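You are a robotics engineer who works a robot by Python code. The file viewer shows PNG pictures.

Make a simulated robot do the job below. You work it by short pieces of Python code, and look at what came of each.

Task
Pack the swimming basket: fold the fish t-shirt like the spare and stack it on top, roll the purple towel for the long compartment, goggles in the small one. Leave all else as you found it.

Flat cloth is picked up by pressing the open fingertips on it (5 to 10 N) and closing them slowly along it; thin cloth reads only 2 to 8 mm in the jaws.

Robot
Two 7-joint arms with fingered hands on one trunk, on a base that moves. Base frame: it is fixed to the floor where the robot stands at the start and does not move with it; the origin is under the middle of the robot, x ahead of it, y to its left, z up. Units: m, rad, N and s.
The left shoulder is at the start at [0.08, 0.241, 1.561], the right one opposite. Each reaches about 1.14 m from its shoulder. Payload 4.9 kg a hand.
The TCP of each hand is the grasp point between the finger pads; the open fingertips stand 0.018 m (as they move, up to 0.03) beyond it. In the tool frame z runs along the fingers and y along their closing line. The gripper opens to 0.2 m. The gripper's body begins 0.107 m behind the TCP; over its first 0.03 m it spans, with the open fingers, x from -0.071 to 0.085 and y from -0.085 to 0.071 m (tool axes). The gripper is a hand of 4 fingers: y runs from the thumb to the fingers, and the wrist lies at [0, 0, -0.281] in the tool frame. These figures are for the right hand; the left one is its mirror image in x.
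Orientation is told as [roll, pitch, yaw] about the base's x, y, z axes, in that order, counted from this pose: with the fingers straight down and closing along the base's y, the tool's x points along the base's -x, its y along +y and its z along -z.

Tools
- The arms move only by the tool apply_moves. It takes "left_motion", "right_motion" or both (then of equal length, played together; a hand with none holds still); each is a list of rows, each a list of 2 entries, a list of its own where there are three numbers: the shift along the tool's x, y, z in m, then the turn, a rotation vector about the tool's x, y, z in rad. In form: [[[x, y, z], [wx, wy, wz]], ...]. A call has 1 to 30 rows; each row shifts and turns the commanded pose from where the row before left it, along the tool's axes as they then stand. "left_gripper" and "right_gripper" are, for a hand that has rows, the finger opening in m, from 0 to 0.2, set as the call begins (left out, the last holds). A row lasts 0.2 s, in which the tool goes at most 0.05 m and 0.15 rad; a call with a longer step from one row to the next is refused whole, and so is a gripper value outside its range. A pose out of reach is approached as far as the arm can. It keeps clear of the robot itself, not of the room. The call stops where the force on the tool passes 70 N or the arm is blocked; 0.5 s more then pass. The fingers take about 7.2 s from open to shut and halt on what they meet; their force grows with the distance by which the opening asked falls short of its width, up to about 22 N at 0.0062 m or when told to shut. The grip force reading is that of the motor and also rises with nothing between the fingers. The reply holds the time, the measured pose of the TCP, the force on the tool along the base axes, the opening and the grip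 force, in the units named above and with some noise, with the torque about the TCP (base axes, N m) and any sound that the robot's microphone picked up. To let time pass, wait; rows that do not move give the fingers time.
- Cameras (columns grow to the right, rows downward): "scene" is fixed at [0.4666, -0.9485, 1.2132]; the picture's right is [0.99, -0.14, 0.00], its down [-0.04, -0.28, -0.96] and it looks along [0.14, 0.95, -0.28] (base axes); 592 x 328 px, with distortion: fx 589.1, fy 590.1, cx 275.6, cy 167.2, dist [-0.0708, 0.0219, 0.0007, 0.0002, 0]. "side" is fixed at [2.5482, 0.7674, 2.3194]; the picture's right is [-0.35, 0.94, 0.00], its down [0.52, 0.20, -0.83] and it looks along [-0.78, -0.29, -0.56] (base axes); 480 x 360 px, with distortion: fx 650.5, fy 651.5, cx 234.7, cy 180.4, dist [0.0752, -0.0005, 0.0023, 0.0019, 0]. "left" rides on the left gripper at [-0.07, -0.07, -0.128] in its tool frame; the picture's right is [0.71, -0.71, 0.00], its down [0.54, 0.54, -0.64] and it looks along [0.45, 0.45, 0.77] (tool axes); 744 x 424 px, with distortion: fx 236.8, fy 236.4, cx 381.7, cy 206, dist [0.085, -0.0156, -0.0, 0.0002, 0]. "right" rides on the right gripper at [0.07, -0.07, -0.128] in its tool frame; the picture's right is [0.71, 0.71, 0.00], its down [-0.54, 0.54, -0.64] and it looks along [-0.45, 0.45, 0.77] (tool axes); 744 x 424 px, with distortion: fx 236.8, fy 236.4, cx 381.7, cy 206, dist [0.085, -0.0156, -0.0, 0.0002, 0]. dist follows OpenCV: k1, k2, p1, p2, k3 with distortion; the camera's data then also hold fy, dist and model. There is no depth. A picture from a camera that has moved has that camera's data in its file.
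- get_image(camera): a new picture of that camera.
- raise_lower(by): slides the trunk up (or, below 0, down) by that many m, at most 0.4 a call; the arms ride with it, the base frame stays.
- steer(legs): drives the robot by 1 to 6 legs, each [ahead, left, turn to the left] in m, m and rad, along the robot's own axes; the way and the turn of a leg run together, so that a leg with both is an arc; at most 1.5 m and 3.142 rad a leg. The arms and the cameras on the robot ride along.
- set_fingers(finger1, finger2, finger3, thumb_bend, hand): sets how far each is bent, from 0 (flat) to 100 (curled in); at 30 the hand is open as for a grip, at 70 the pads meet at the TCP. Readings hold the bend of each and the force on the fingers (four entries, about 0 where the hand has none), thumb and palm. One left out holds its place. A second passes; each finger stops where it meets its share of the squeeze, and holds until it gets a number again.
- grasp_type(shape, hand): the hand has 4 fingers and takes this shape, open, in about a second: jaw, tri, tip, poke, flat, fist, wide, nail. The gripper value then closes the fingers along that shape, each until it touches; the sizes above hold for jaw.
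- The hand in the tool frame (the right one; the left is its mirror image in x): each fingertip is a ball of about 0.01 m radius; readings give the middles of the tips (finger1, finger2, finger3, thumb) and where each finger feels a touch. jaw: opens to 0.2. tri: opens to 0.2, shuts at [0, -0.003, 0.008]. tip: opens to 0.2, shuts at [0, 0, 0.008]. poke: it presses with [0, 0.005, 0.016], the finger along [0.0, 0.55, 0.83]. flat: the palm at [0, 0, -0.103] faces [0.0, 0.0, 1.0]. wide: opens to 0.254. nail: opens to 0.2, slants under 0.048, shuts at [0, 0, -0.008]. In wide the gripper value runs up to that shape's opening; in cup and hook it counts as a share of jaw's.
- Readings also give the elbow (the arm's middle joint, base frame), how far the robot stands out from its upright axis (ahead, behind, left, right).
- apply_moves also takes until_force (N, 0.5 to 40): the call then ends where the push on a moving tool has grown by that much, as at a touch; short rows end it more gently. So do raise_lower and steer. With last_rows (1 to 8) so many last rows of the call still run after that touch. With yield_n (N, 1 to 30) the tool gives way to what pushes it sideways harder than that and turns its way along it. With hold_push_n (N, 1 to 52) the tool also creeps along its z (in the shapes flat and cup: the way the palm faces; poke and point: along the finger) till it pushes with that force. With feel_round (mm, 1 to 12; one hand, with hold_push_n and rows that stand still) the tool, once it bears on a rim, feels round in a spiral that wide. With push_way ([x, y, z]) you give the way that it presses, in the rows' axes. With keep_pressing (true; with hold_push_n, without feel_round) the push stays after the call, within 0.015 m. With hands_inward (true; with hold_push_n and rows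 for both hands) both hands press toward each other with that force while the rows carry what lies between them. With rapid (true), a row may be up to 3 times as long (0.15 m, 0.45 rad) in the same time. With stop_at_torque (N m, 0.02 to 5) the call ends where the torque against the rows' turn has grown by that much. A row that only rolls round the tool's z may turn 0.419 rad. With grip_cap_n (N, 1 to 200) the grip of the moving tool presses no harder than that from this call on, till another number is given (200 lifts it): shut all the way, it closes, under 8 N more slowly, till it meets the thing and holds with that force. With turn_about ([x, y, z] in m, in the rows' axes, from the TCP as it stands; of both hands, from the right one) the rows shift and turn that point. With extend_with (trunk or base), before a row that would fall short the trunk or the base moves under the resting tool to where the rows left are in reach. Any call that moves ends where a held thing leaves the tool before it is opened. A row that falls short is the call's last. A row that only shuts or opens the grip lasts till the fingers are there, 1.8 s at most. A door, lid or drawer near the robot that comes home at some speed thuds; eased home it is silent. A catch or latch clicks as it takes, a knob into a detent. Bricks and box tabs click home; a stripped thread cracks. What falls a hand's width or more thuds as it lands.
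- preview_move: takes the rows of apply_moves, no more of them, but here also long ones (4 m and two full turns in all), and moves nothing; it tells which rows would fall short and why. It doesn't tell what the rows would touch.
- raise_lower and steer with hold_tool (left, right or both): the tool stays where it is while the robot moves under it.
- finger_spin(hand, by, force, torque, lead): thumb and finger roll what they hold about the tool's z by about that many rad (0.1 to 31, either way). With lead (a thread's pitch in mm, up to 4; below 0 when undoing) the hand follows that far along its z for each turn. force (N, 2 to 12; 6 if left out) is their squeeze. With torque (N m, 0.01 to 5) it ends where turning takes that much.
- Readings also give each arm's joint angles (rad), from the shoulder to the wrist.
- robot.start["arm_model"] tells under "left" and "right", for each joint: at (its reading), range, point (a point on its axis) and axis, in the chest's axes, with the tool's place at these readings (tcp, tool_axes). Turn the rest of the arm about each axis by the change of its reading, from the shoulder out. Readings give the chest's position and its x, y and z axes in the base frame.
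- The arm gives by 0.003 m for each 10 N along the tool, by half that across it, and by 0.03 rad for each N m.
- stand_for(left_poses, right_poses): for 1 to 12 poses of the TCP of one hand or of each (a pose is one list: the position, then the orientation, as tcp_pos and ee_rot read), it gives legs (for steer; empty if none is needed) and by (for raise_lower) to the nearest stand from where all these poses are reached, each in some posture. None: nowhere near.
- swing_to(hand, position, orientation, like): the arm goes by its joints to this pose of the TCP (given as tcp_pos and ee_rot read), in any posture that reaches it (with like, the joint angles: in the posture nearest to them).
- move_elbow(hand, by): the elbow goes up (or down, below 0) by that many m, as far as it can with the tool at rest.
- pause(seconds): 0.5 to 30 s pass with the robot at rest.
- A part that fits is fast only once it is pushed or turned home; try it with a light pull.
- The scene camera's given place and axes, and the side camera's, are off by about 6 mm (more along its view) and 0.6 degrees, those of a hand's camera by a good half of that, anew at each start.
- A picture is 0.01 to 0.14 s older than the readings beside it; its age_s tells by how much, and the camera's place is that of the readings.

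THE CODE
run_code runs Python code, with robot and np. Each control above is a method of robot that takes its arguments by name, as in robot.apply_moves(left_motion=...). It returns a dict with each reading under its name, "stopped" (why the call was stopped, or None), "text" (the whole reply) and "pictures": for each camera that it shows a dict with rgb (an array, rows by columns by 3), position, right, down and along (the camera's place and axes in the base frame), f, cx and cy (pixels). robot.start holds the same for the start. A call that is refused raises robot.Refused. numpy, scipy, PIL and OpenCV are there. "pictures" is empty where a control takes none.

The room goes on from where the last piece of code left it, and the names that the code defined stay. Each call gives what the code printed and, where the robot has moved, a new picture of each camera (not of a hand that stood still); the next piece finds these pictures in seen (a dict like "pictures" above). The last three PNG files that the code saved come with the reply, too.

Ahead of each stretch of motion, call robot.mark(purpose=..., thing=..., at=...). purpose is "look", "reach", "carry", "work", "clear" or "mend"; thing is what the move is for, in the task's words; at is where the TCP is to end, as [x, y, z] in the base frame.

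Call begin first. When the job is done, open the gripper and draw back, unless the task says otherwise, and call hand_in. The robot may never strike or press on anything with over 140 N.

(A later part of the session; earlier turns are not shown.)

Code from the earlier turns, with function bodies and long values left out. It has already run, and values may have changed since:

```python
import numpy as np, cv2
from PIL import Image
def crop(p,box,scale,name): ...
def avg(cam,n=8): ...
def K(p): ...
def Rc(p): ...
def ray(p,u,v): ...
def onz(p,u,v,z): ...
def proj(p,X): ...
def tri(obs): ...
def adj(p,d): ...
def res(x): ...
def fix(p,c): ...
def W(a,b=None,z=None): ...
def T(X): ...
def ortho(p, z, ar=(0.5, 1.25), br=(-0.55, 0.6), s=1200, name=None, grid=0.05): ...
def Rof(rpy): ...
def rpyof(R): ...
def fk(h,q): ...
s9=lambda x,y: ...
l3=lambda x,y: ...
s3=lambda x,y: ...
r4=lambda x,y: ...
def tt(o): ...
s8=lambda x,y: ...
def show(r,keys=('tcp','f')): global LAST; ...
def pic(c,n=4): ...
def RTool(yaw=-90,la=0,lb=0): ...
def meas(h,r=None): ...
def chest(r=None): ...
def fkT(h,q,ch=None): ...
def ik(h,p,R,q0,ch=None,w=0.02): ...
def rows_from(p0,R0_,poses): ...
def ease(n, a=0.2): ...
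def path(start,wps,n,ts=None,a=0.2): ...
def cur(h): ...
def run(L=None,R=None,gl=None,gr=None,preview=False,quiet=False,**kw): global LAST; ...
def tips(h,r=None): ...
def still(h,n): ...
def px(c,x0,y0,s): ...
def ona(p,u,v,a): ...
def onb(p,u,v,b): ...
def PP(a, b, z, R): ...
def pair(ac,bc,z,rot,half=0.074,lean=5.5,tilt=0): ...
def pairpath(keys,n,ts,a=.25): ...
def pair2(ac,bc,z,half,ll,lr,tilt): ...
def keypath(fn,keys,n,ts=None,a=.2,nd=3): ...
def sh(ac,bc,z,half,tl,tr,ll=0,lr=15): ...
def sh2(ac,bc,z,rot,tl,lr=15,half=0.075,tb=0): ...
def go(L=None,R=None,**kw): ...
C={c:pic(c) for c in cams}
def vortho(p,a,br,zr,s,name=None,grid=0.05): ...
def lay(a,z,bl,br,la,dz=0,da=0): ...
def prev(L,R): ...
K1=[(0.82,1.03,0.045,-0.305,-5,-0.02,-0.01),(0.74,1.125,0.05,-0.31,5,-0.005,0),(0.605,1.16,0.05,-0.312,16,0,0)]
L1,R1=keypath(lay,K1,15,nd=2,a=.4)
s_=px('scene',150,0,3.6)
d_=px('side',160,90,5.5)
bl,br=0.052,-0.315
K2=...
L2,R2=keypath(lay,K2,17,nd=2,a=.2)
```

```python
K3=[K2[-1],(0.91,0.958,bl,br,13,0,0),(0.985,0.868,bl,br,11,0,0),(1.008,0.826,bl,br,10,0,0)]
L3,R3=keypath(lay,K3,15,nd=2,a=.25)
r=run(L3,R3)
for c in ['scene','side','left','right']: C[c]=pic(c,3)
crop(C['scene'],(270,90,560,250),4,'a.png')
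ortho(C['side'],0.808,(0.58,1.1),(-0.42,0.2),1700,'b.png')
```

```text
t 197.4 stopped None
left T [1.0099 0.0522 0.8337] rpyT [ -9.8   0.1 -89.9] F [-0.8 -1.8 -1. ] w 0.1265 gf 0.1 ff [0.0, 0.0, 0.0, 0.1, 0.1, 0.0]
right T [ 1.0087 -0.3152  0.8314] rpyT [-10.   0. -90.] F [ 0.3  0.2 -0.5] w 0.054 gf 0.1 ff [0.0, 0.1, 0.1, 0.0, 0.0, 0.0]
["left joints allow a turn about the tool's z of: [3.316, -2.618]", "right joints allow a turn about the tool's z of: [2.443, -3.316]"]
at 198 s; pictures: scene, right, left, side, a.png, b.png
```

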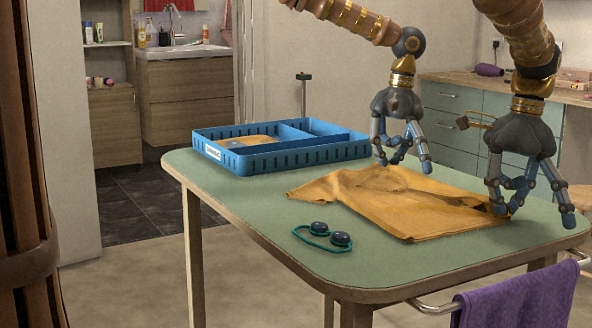

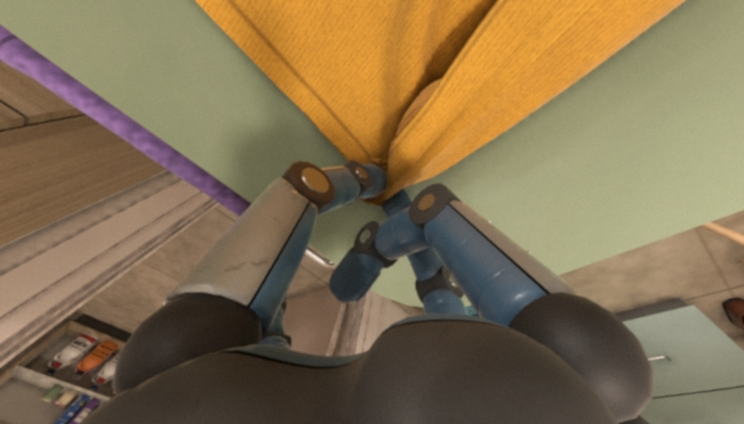

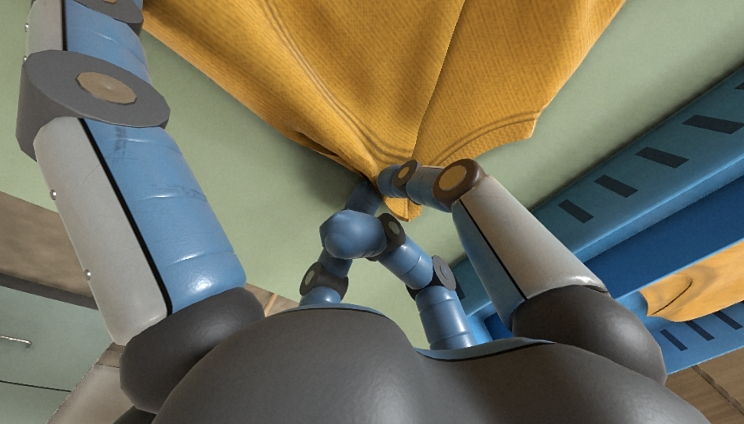

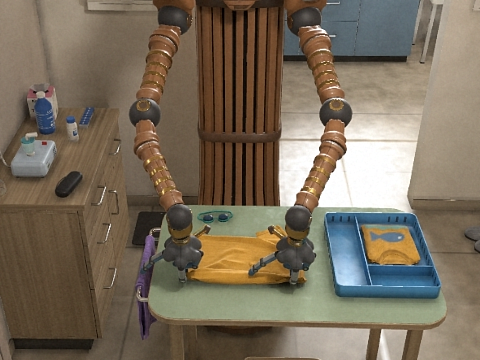

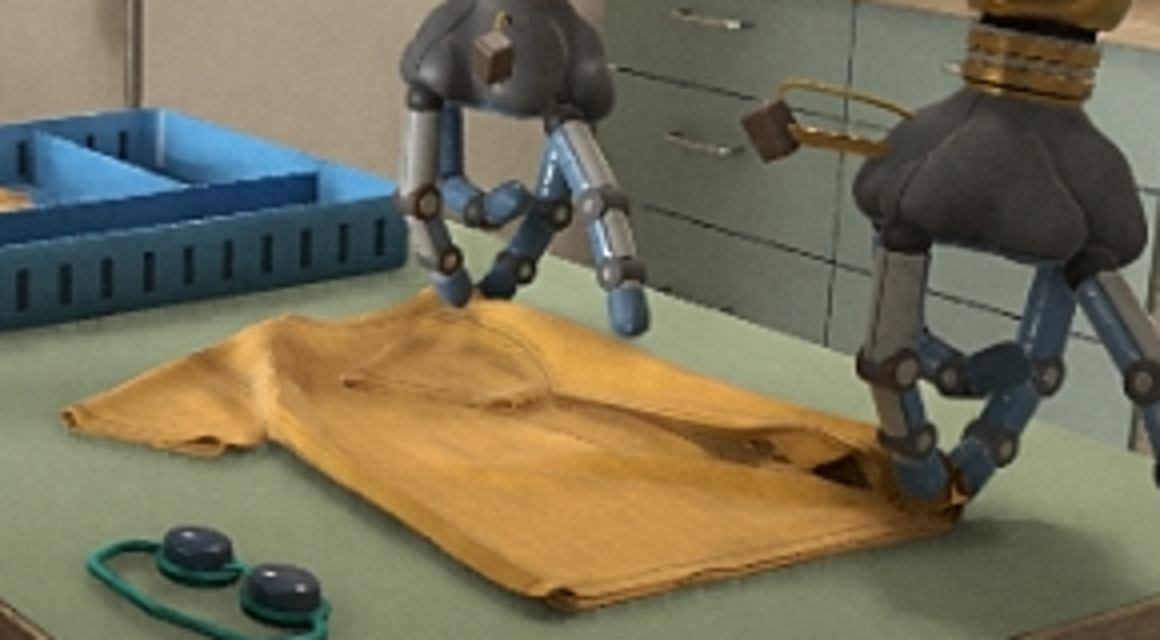

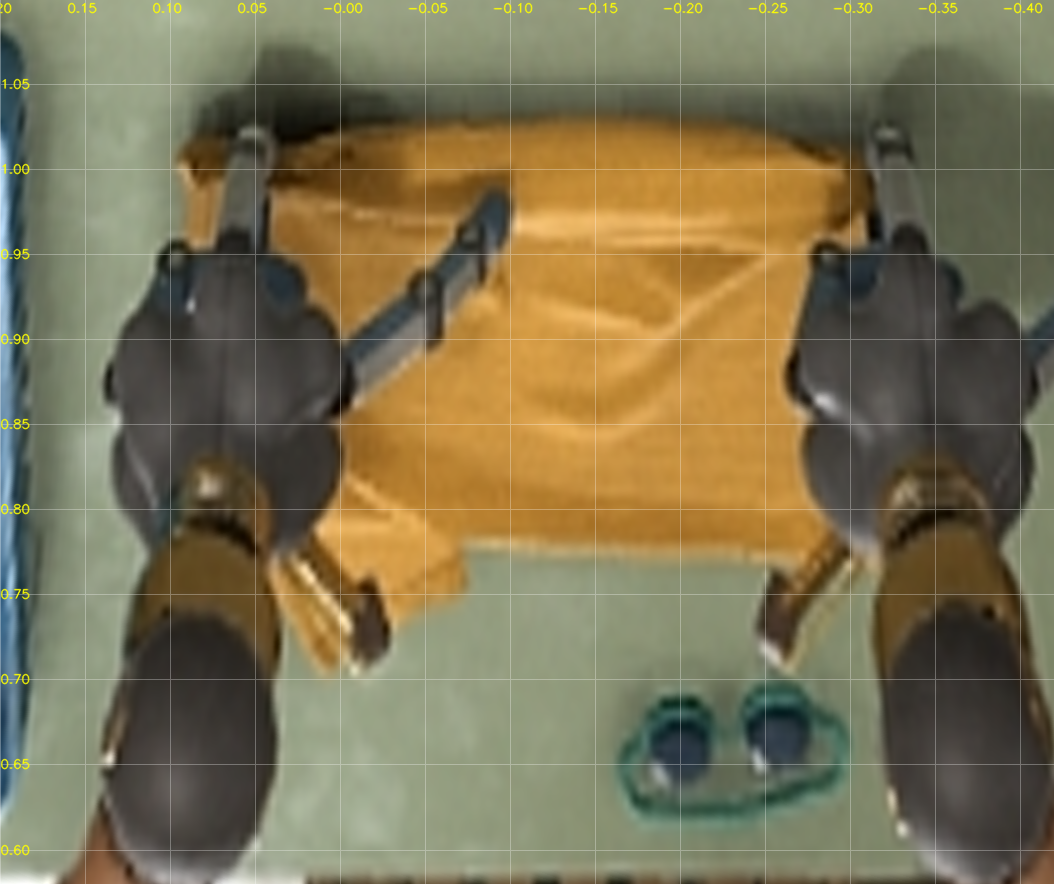

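```python
robot.mark(purpose='clear',thing='fish t-shirt',at=list(W(1.0,0.05,0.87)))
r=robot.set_fingers(hand='left',finger2=62,thumb_bend=62)
r=robot.set_fingers(hand='right',finger2=62,thumb_bend=62,finger3=0);show(r);print(r['left_bend'],r['right_bend'])
for c in ['scene','side','left','right']: C[c]=pic(c,3)
crop(C['scene'],(440,160,560,250),9,'a.png')
crop(C['right'],(250,0,550,260),3.5,'b.png')
```

```text
t 200.2 stopped None
left T [1.0098 0.0524 0.834 ] rpyT [ -9.8   0.1 -89.9] F [-0.6 -1.7 -1.1] w 0.1288 gf 0.0 ff [0.0, 0.0, 0.0, 0.0, 0.0, 0.0]
right T [ 1.0086 -0.3148  0.8309] rpyT [-10.   0. -90.] F [ 1.  -0.  -0.8] w 0.0581 gf 0.0 ff [0.0, 0.0, 0.0, 0.0, 0.0, 0.1]
[0.0, 62.0, 100.0, 62.0] [100.0, 62.0, 10.0, 62.0]
at 200 s; pictures: scene, right, side, a.png, b.png
```

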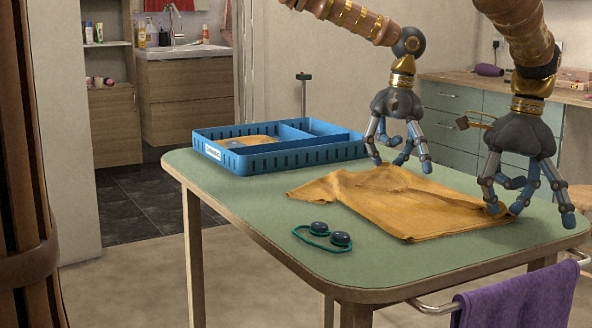

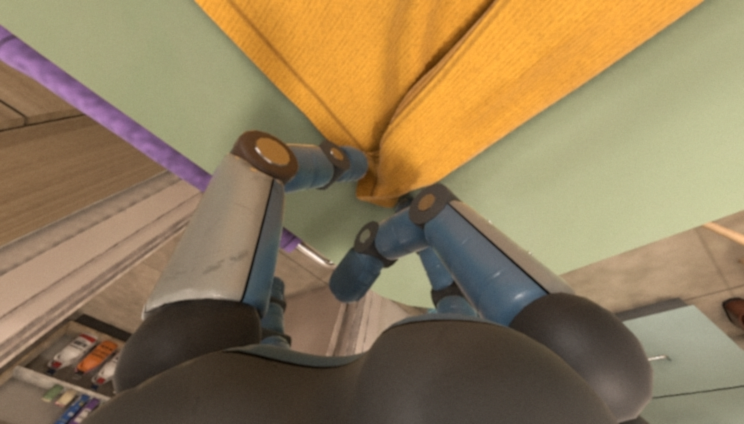

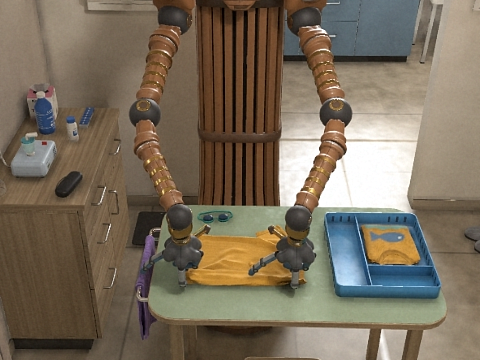

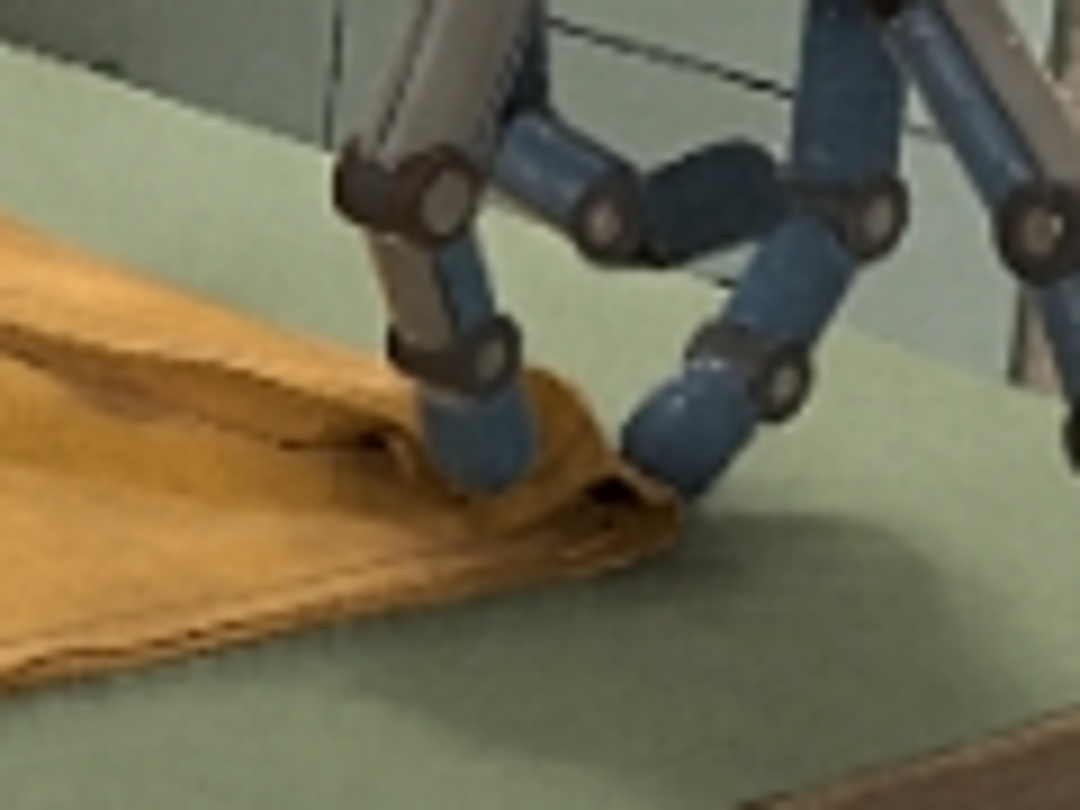

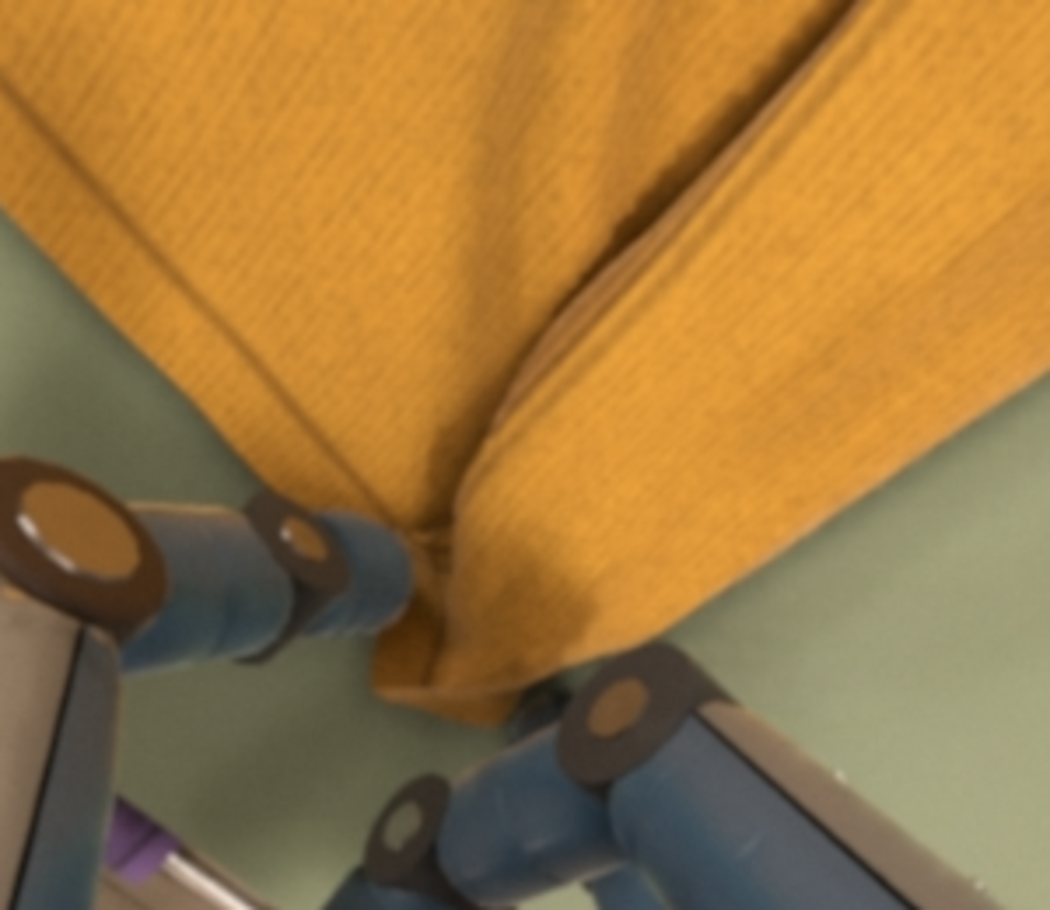

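```python
robot.mark(purpose='reach',thing='fish t-shirt (near sleeve and hem corner)',at=list(W(0.76,-0.02,0.90)))
PL=path(cur('left'),[PP(0.995,0.05,0.875,RTool(-90,8)),PP(0.88,0.02,0.93,RTool(-90,0)),PP(0.77,-0.01,0.905,RTool(-90,-12))],13)
PR=path(cur('right'),[PP(0.998,-0.315,0.875,RTool(-90,8)),PP(0.90,-0.31,0.93,RTool(-90,0)),PP(0.815,-0.305,0.905,RTool(-90,-12))],13)
r=go(PL,PR)
for c in ['scene','side','left','right']: C[c]=pic(c,4)
crop(C['scene'],(270,120,560,260),4,'a.png')
ortho(C['side'],0.81,(0.62,1.1),(-0.40,0.18),1900,'b.png')
i1=ortho(C['left'],0.81,(0.62,1.1),(-0.40,0.18),1900,None);i2=ortho(C['right'],0.81,(0.62,1.1),(-0.40,0.18),1900,None)
Image.fromarray(np.vstack([i1,i2])).save('c.png')
```

```text
t 204.0 stopped None
left T [ 0.7676 -0.0098  0.9129] rpyT [ 12.2   0.  -90. ] F [ 0.6 -0.7 -0.1] w 0.1288 gf 0.0 ff [0.0, 0.0, 0.0, 0.0, 0.0, 0.1]
right T [ 0.8134 -0.304   0.9106] rpyT [ 11.4  -0.2 -90.1] F [0.6 0.2 0.4] w 0.0574 gf 0.0 ff [0.0, 0.0, 0.0, 0.0, 0.0, 0.0]
["left joints allow a turn about the tool's z of: [5.061, -3.84]", "right joints allow a turn about the tool's z of: [2.618, -4.887]"]
at 204 s; pictures: scene, right, left, side, a.png, b.png, c.png
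```

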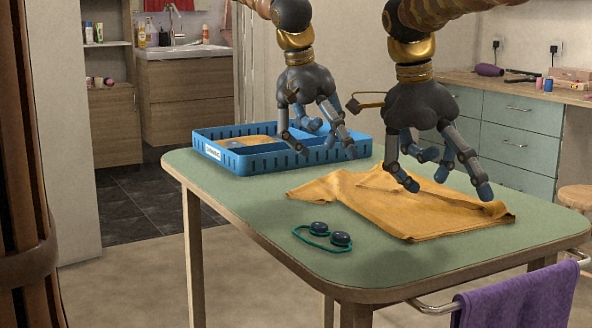

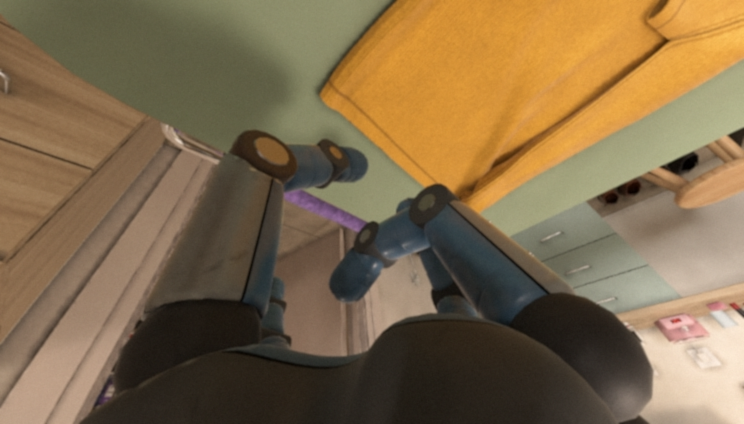

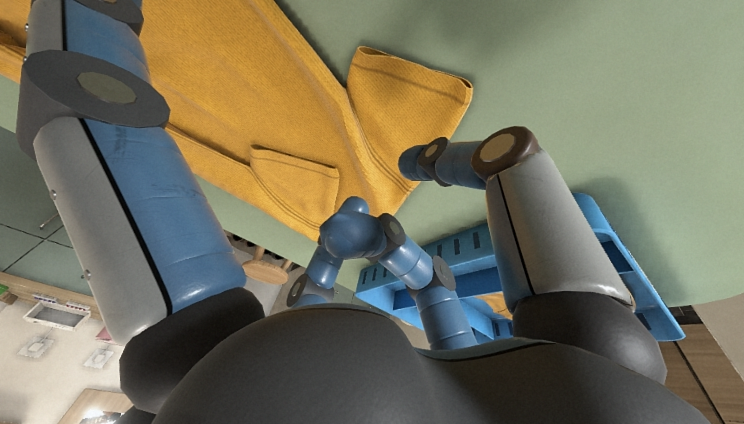

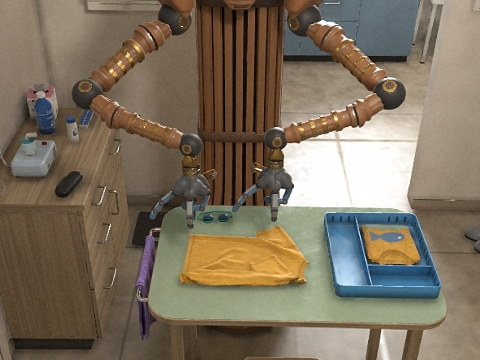

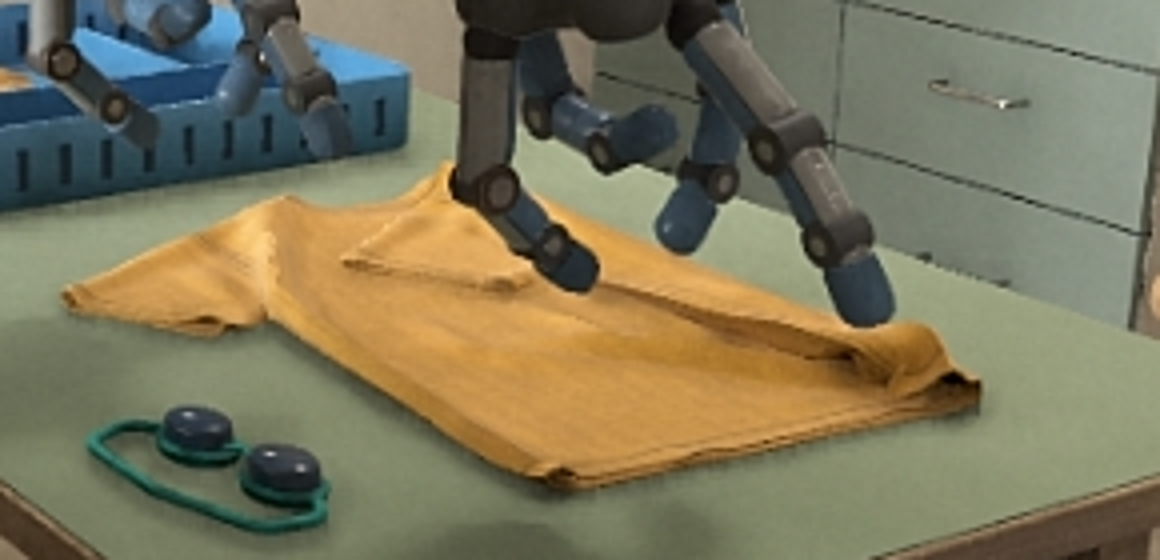

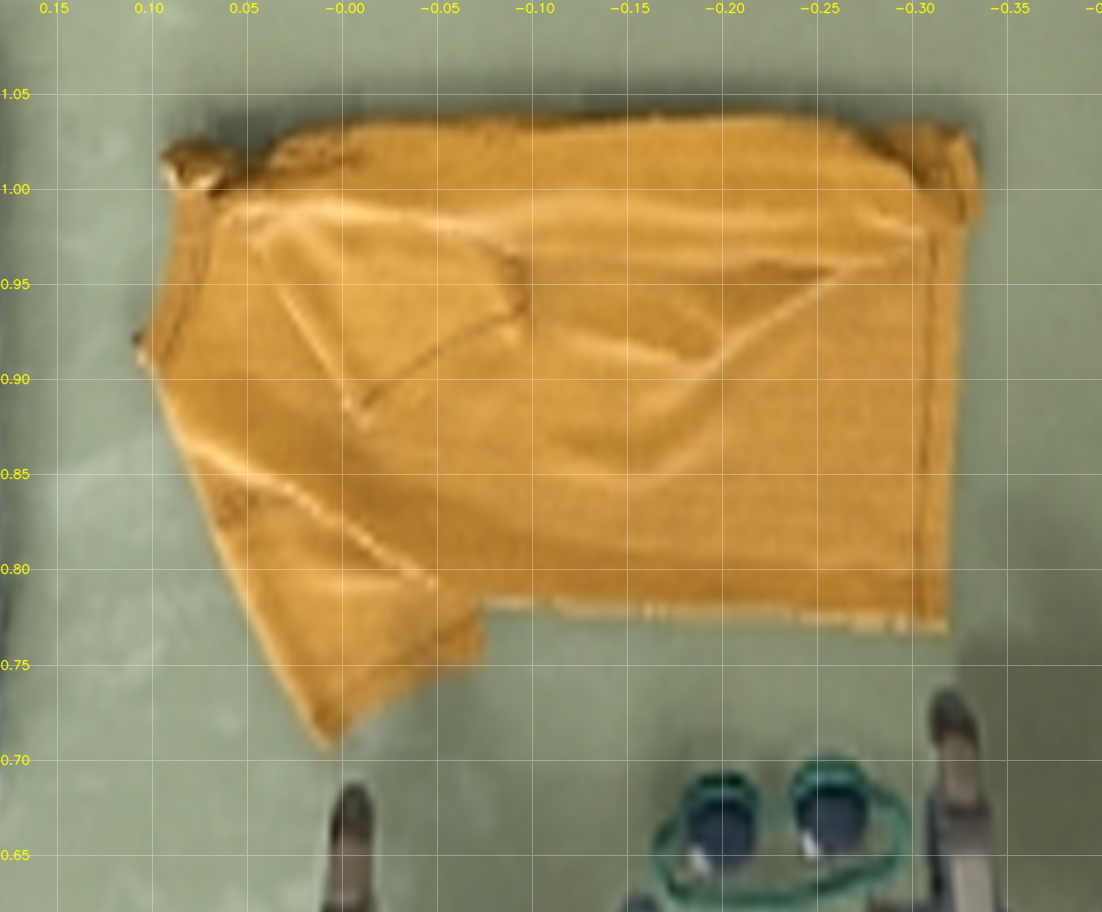

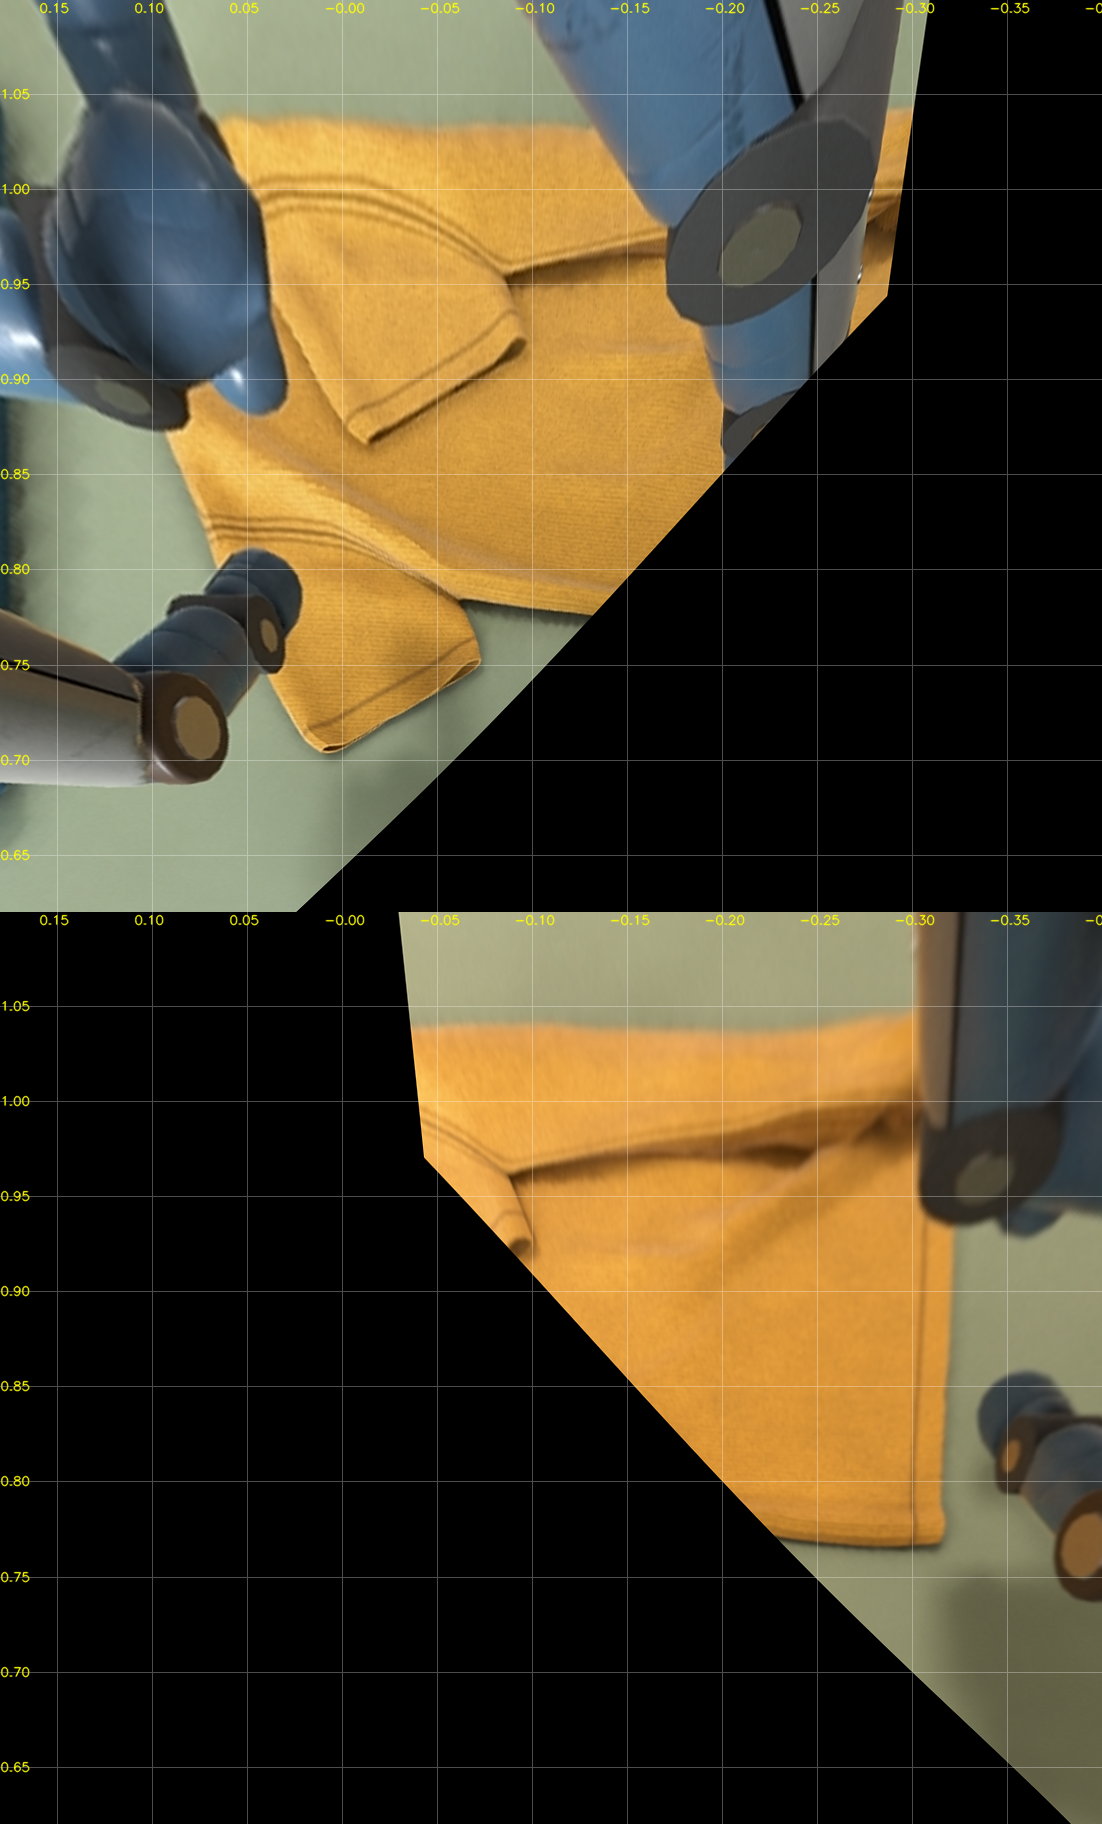

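```python
robot.mark(purpose='reach',thing='fish t-shirt (near sleeve and hem corner)',at=list(W(0.751,-0.010,0.819)))
PL=path(cur('left'),[PP(0.752,-0.010,0.84,RTool(-90,0)),PP(0.751,-0.010,0.8105,RTool(-90,0))],9,ts=[1,1.8])
PR=path(cur('right'),[PP(0.804,-0.299,0.84,RTool(-90,0)),PP(0.803,-0.299,0.8095,RTool(-90,0))],9,ts=[1,1.8])
r=run(PL,PR);print(tips('left')[[1,3]],tips('right')[[1,3]])
for c in ['scene','left','right']: C[c]=pic(c,2)
crop(C['scene'],(270,120,560,260),4,'a.png')
```

```text
t 206.2 stopped None
left T [ 0.75   -0.0089  0.8198] rpyT [  0.3   0.  -90. ] F [ 0.7 -0.   3.5] w 0.1288 gf 0.1 ff [0.1, 0.0, 0.1, 0.0, 0.0, 0.0]
right T [ 0.8037 -0.2981  0.8189] rpyT [  0.3  -0.1 -90.1] F [ 1.1 -1.  11. ] w 0.0574 gf 0.1 ff [0.0, 0.0, 0.0, 0.0, 0.0, 0.1]
["left joints allow a turn about the tool's z of: [4.538, -2.618]", "right joints allow a turn about the tool's z of: [2.618, -4.363]"]
[[ 0.7799 -0.01    0.8132]
 [ 0.7237 -0.0085  0.8139]] [[ 0.8327 -0.2994  0.8121]
 [ 0.7764 -0.2981  0.8127]]
at 206 s; pictures: scene, right, left, side, a.png
```

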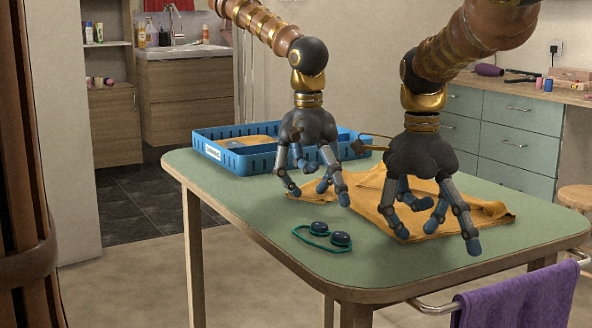

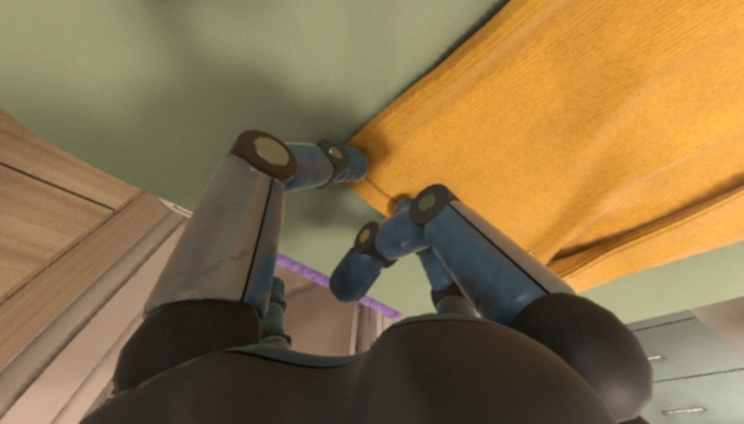

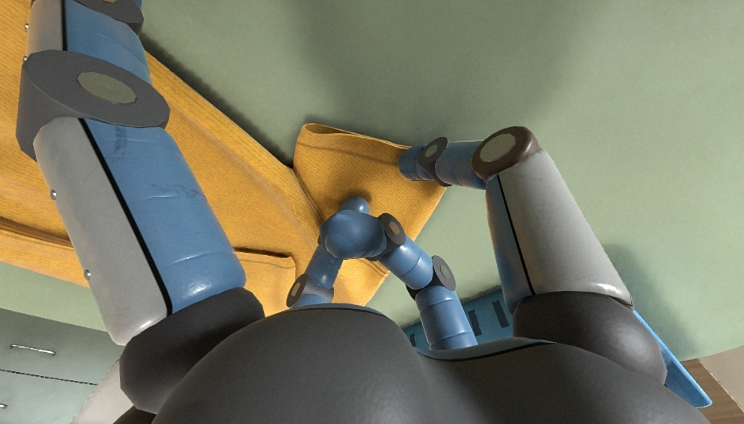

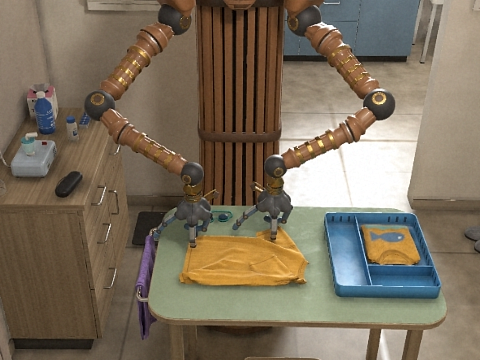

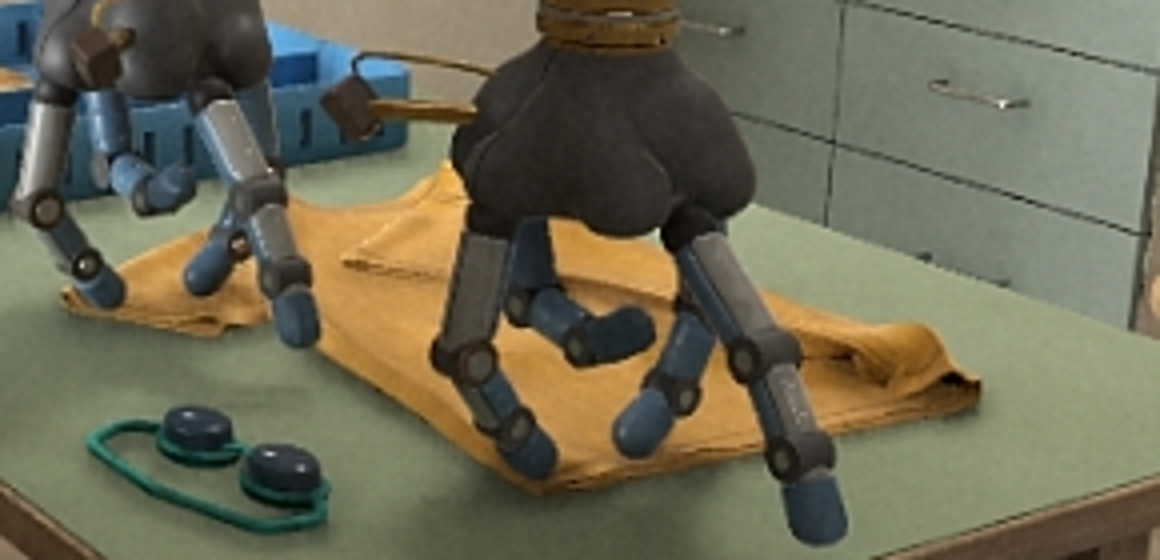

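```python
run([PP(0.751,-0.010,0.8093,RTool(-90,0))],None)
r=robot.set_fingers(hand='left',finger2=72,thumb_bend=72)
r=robot.set_fingers(hand='right',finger2=72,thumb_bend=72);show(r);print(r['left_bend'],r['right_bend'])
for c in ['scene','side','left','right']: C[c]=pic(c,3)
crop(C['scene'],(270,120,560,260),4,'a.png')
ortho(C['side'],0.81,(0.62,1.1),(-0.40,0.18),1900,'b.png')
```

```text
t 206.6 stopped None
left T [ 0.7507 -0.0094  0.8192] rpyT [  0.4   0.  -90. ] F [-0.2  0.8  4.8] w 0.1288 gf 0.1 ff [0.0, 0.0, 0.1, 0.0, 0.0, 0.1]
right T [ 0.8038 -0.2981  0.8188] rpyT [  0.3   0.  -90.1] F [ 1.1 -1.1 11. ] w 0.0574 gf 0.0 ff [0.1, 0.0, 0.0, 0.0, 0.0, 0.0]
["left joints allow a turn about the tool's z of: [4.538, -2.618]"]
t 209.2 stopped None
left T [ 0.7509 -0.0095  0.8196] rpyT [  0.4   0.  -90. ] F [1.9 0.2 3. ] w 0.1265 gf 0.0 ff [0.0, 0.1, 0.1, 0.1, 0.1, 0.1]
right T [ 0.8042 -0.2979  0.819 ] rpyT [  0.1   0.  -90.1] F [ 2.2 -0.4 10.4] w 0.0532 gf 0.0 ff [0.0, 0.1, 0.0, 0.0, 0.1, 0.0]
[0.0, 70.0, 100.0, 72.0] [100.0, 70.0, 10.0, 70.0]
at 209 s; pictures: scene, right, side, a.png, b.png
```

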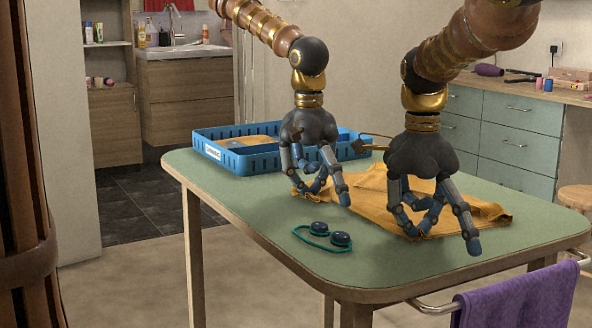

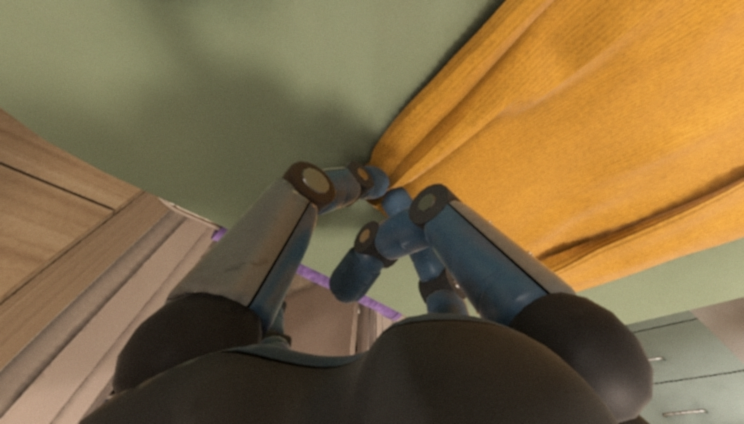

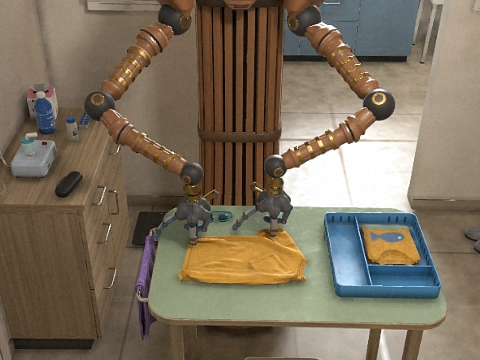

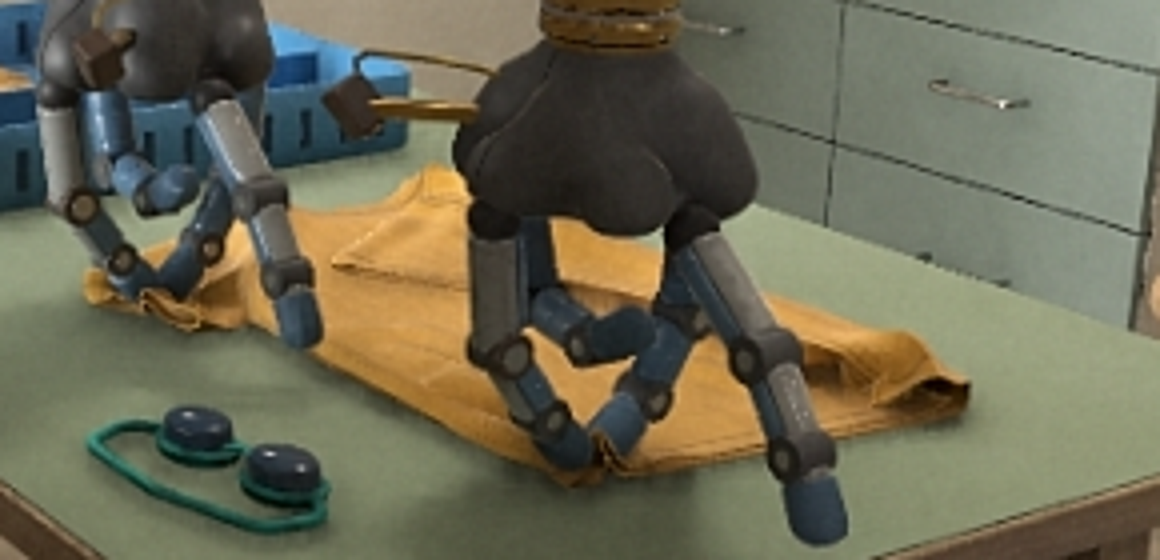

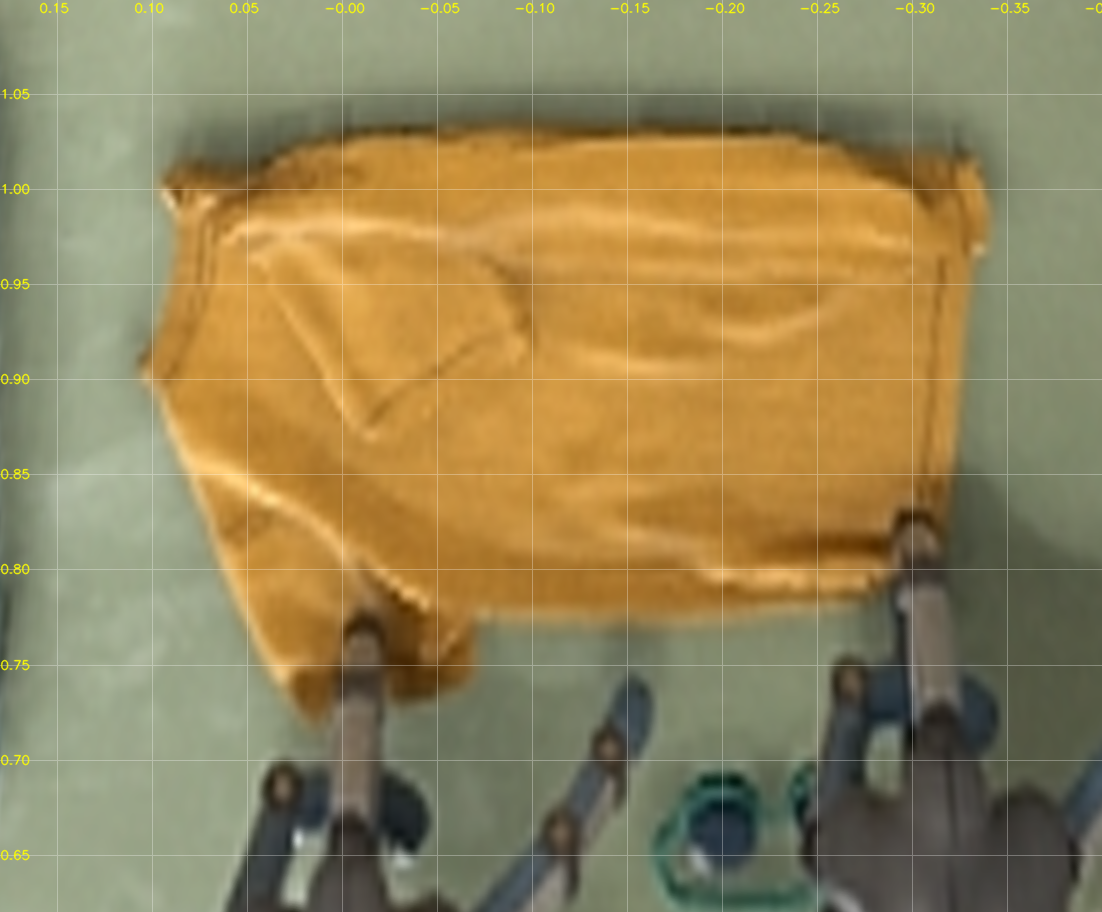

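```python
robot.mark(purpose='work',thing='fish t-shirt (second side fold)',at=list(W(0.938,-0.012,0.845)))
th=np.pi*np.clip(ease(20,.25),0,1)
def arc(a0,a1,b0,b1,z0,z1,H,la1):
    return [PP((a0+a1)/2-(a1-a0)/2*np.cos(t),b0+(b1-b0)*t/np.pi,z0+(z1-z0)*t/np.pi+H*np.sin(t),RTool(-90,la1*t/np.pi)) for t in th]
PL=arc(0.751,0.938,-0.010,-0.010,0.811,0.842,0.068,18)
PR=arc(0.803,0.884,-0.299,-0.303,0.811,0.836,0.026,26)
run(PL,PR,preview=True)
r=run(PL,PR)
for c in ['scene','side','left','right']: C[c]=pic(c,3)
crop(C['scene'],(290,120,560,260),4.3,'a.png')
ortho(C['side'],0.815,(0.70,1.1),(-0.40,0.18),1900,'b.png')
i1=ortho(C['left'],0.812,(0.70,1.1),(-0.40,0.18),1900,None);i2=ortho(C['right'],0.812,(0.70,1.1),(-0.40,0.18),1900,None)
Image.fromarray(np.vstack([i1,i2])).save('c.png')
```

```text
left_motion 20 max step 0.02 0.021
right_motion 20 max step 0.009 0.03
every row is in reach
left fingertips at the last pose, as now bent (base frame): [[0.941, 0.165, 0.859], [0.899, 0.3, 0.84], [0.917, 0.278, 0.904], [0.885, 0.295, 0.845]]
right fingertips at the last pose, as now bent (base frame): [[0.969, -0.013, 0.892], [0.945, 0.005, 0.828], [0.986, -0.128, 0.85], [0.928, -0.001, 0.838]]
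t 210.5 stopped stopped in row 5 (left hand): the held thing left the tool; the commanded pose is now the measured one
left T [ 0.7579 -0.0095  0.8488] rpyT [ -2.1   0.1 -90. ] F [ 0.7 -0.4 -2.3] w 0.1265 gf 0.2 ff [0.0, 0.1, 0.0, 0.0, 0.0, 0.1]
right T [ 0.8064 -0.2987  0.83  ] rpyT [ -3.6   0.  -90. ] F [-0.2 -0.8 -1.9] w 0.054 gf 0.0 ff [0.0, 0.0, 0.0, 0.0, 0.0, 0.0]
["left joints allow a turn about the tool's z of: [4.538, -2.618]", "right joints allow a turn about the tool's z of: [2.618, -4.189]", 'stopped in row 5 (left hand): the held thing left the tool; the commanded pose is now the measured one']
at 211 s; pictures: scene, right, left, side, a.png, b.png, c.png
```

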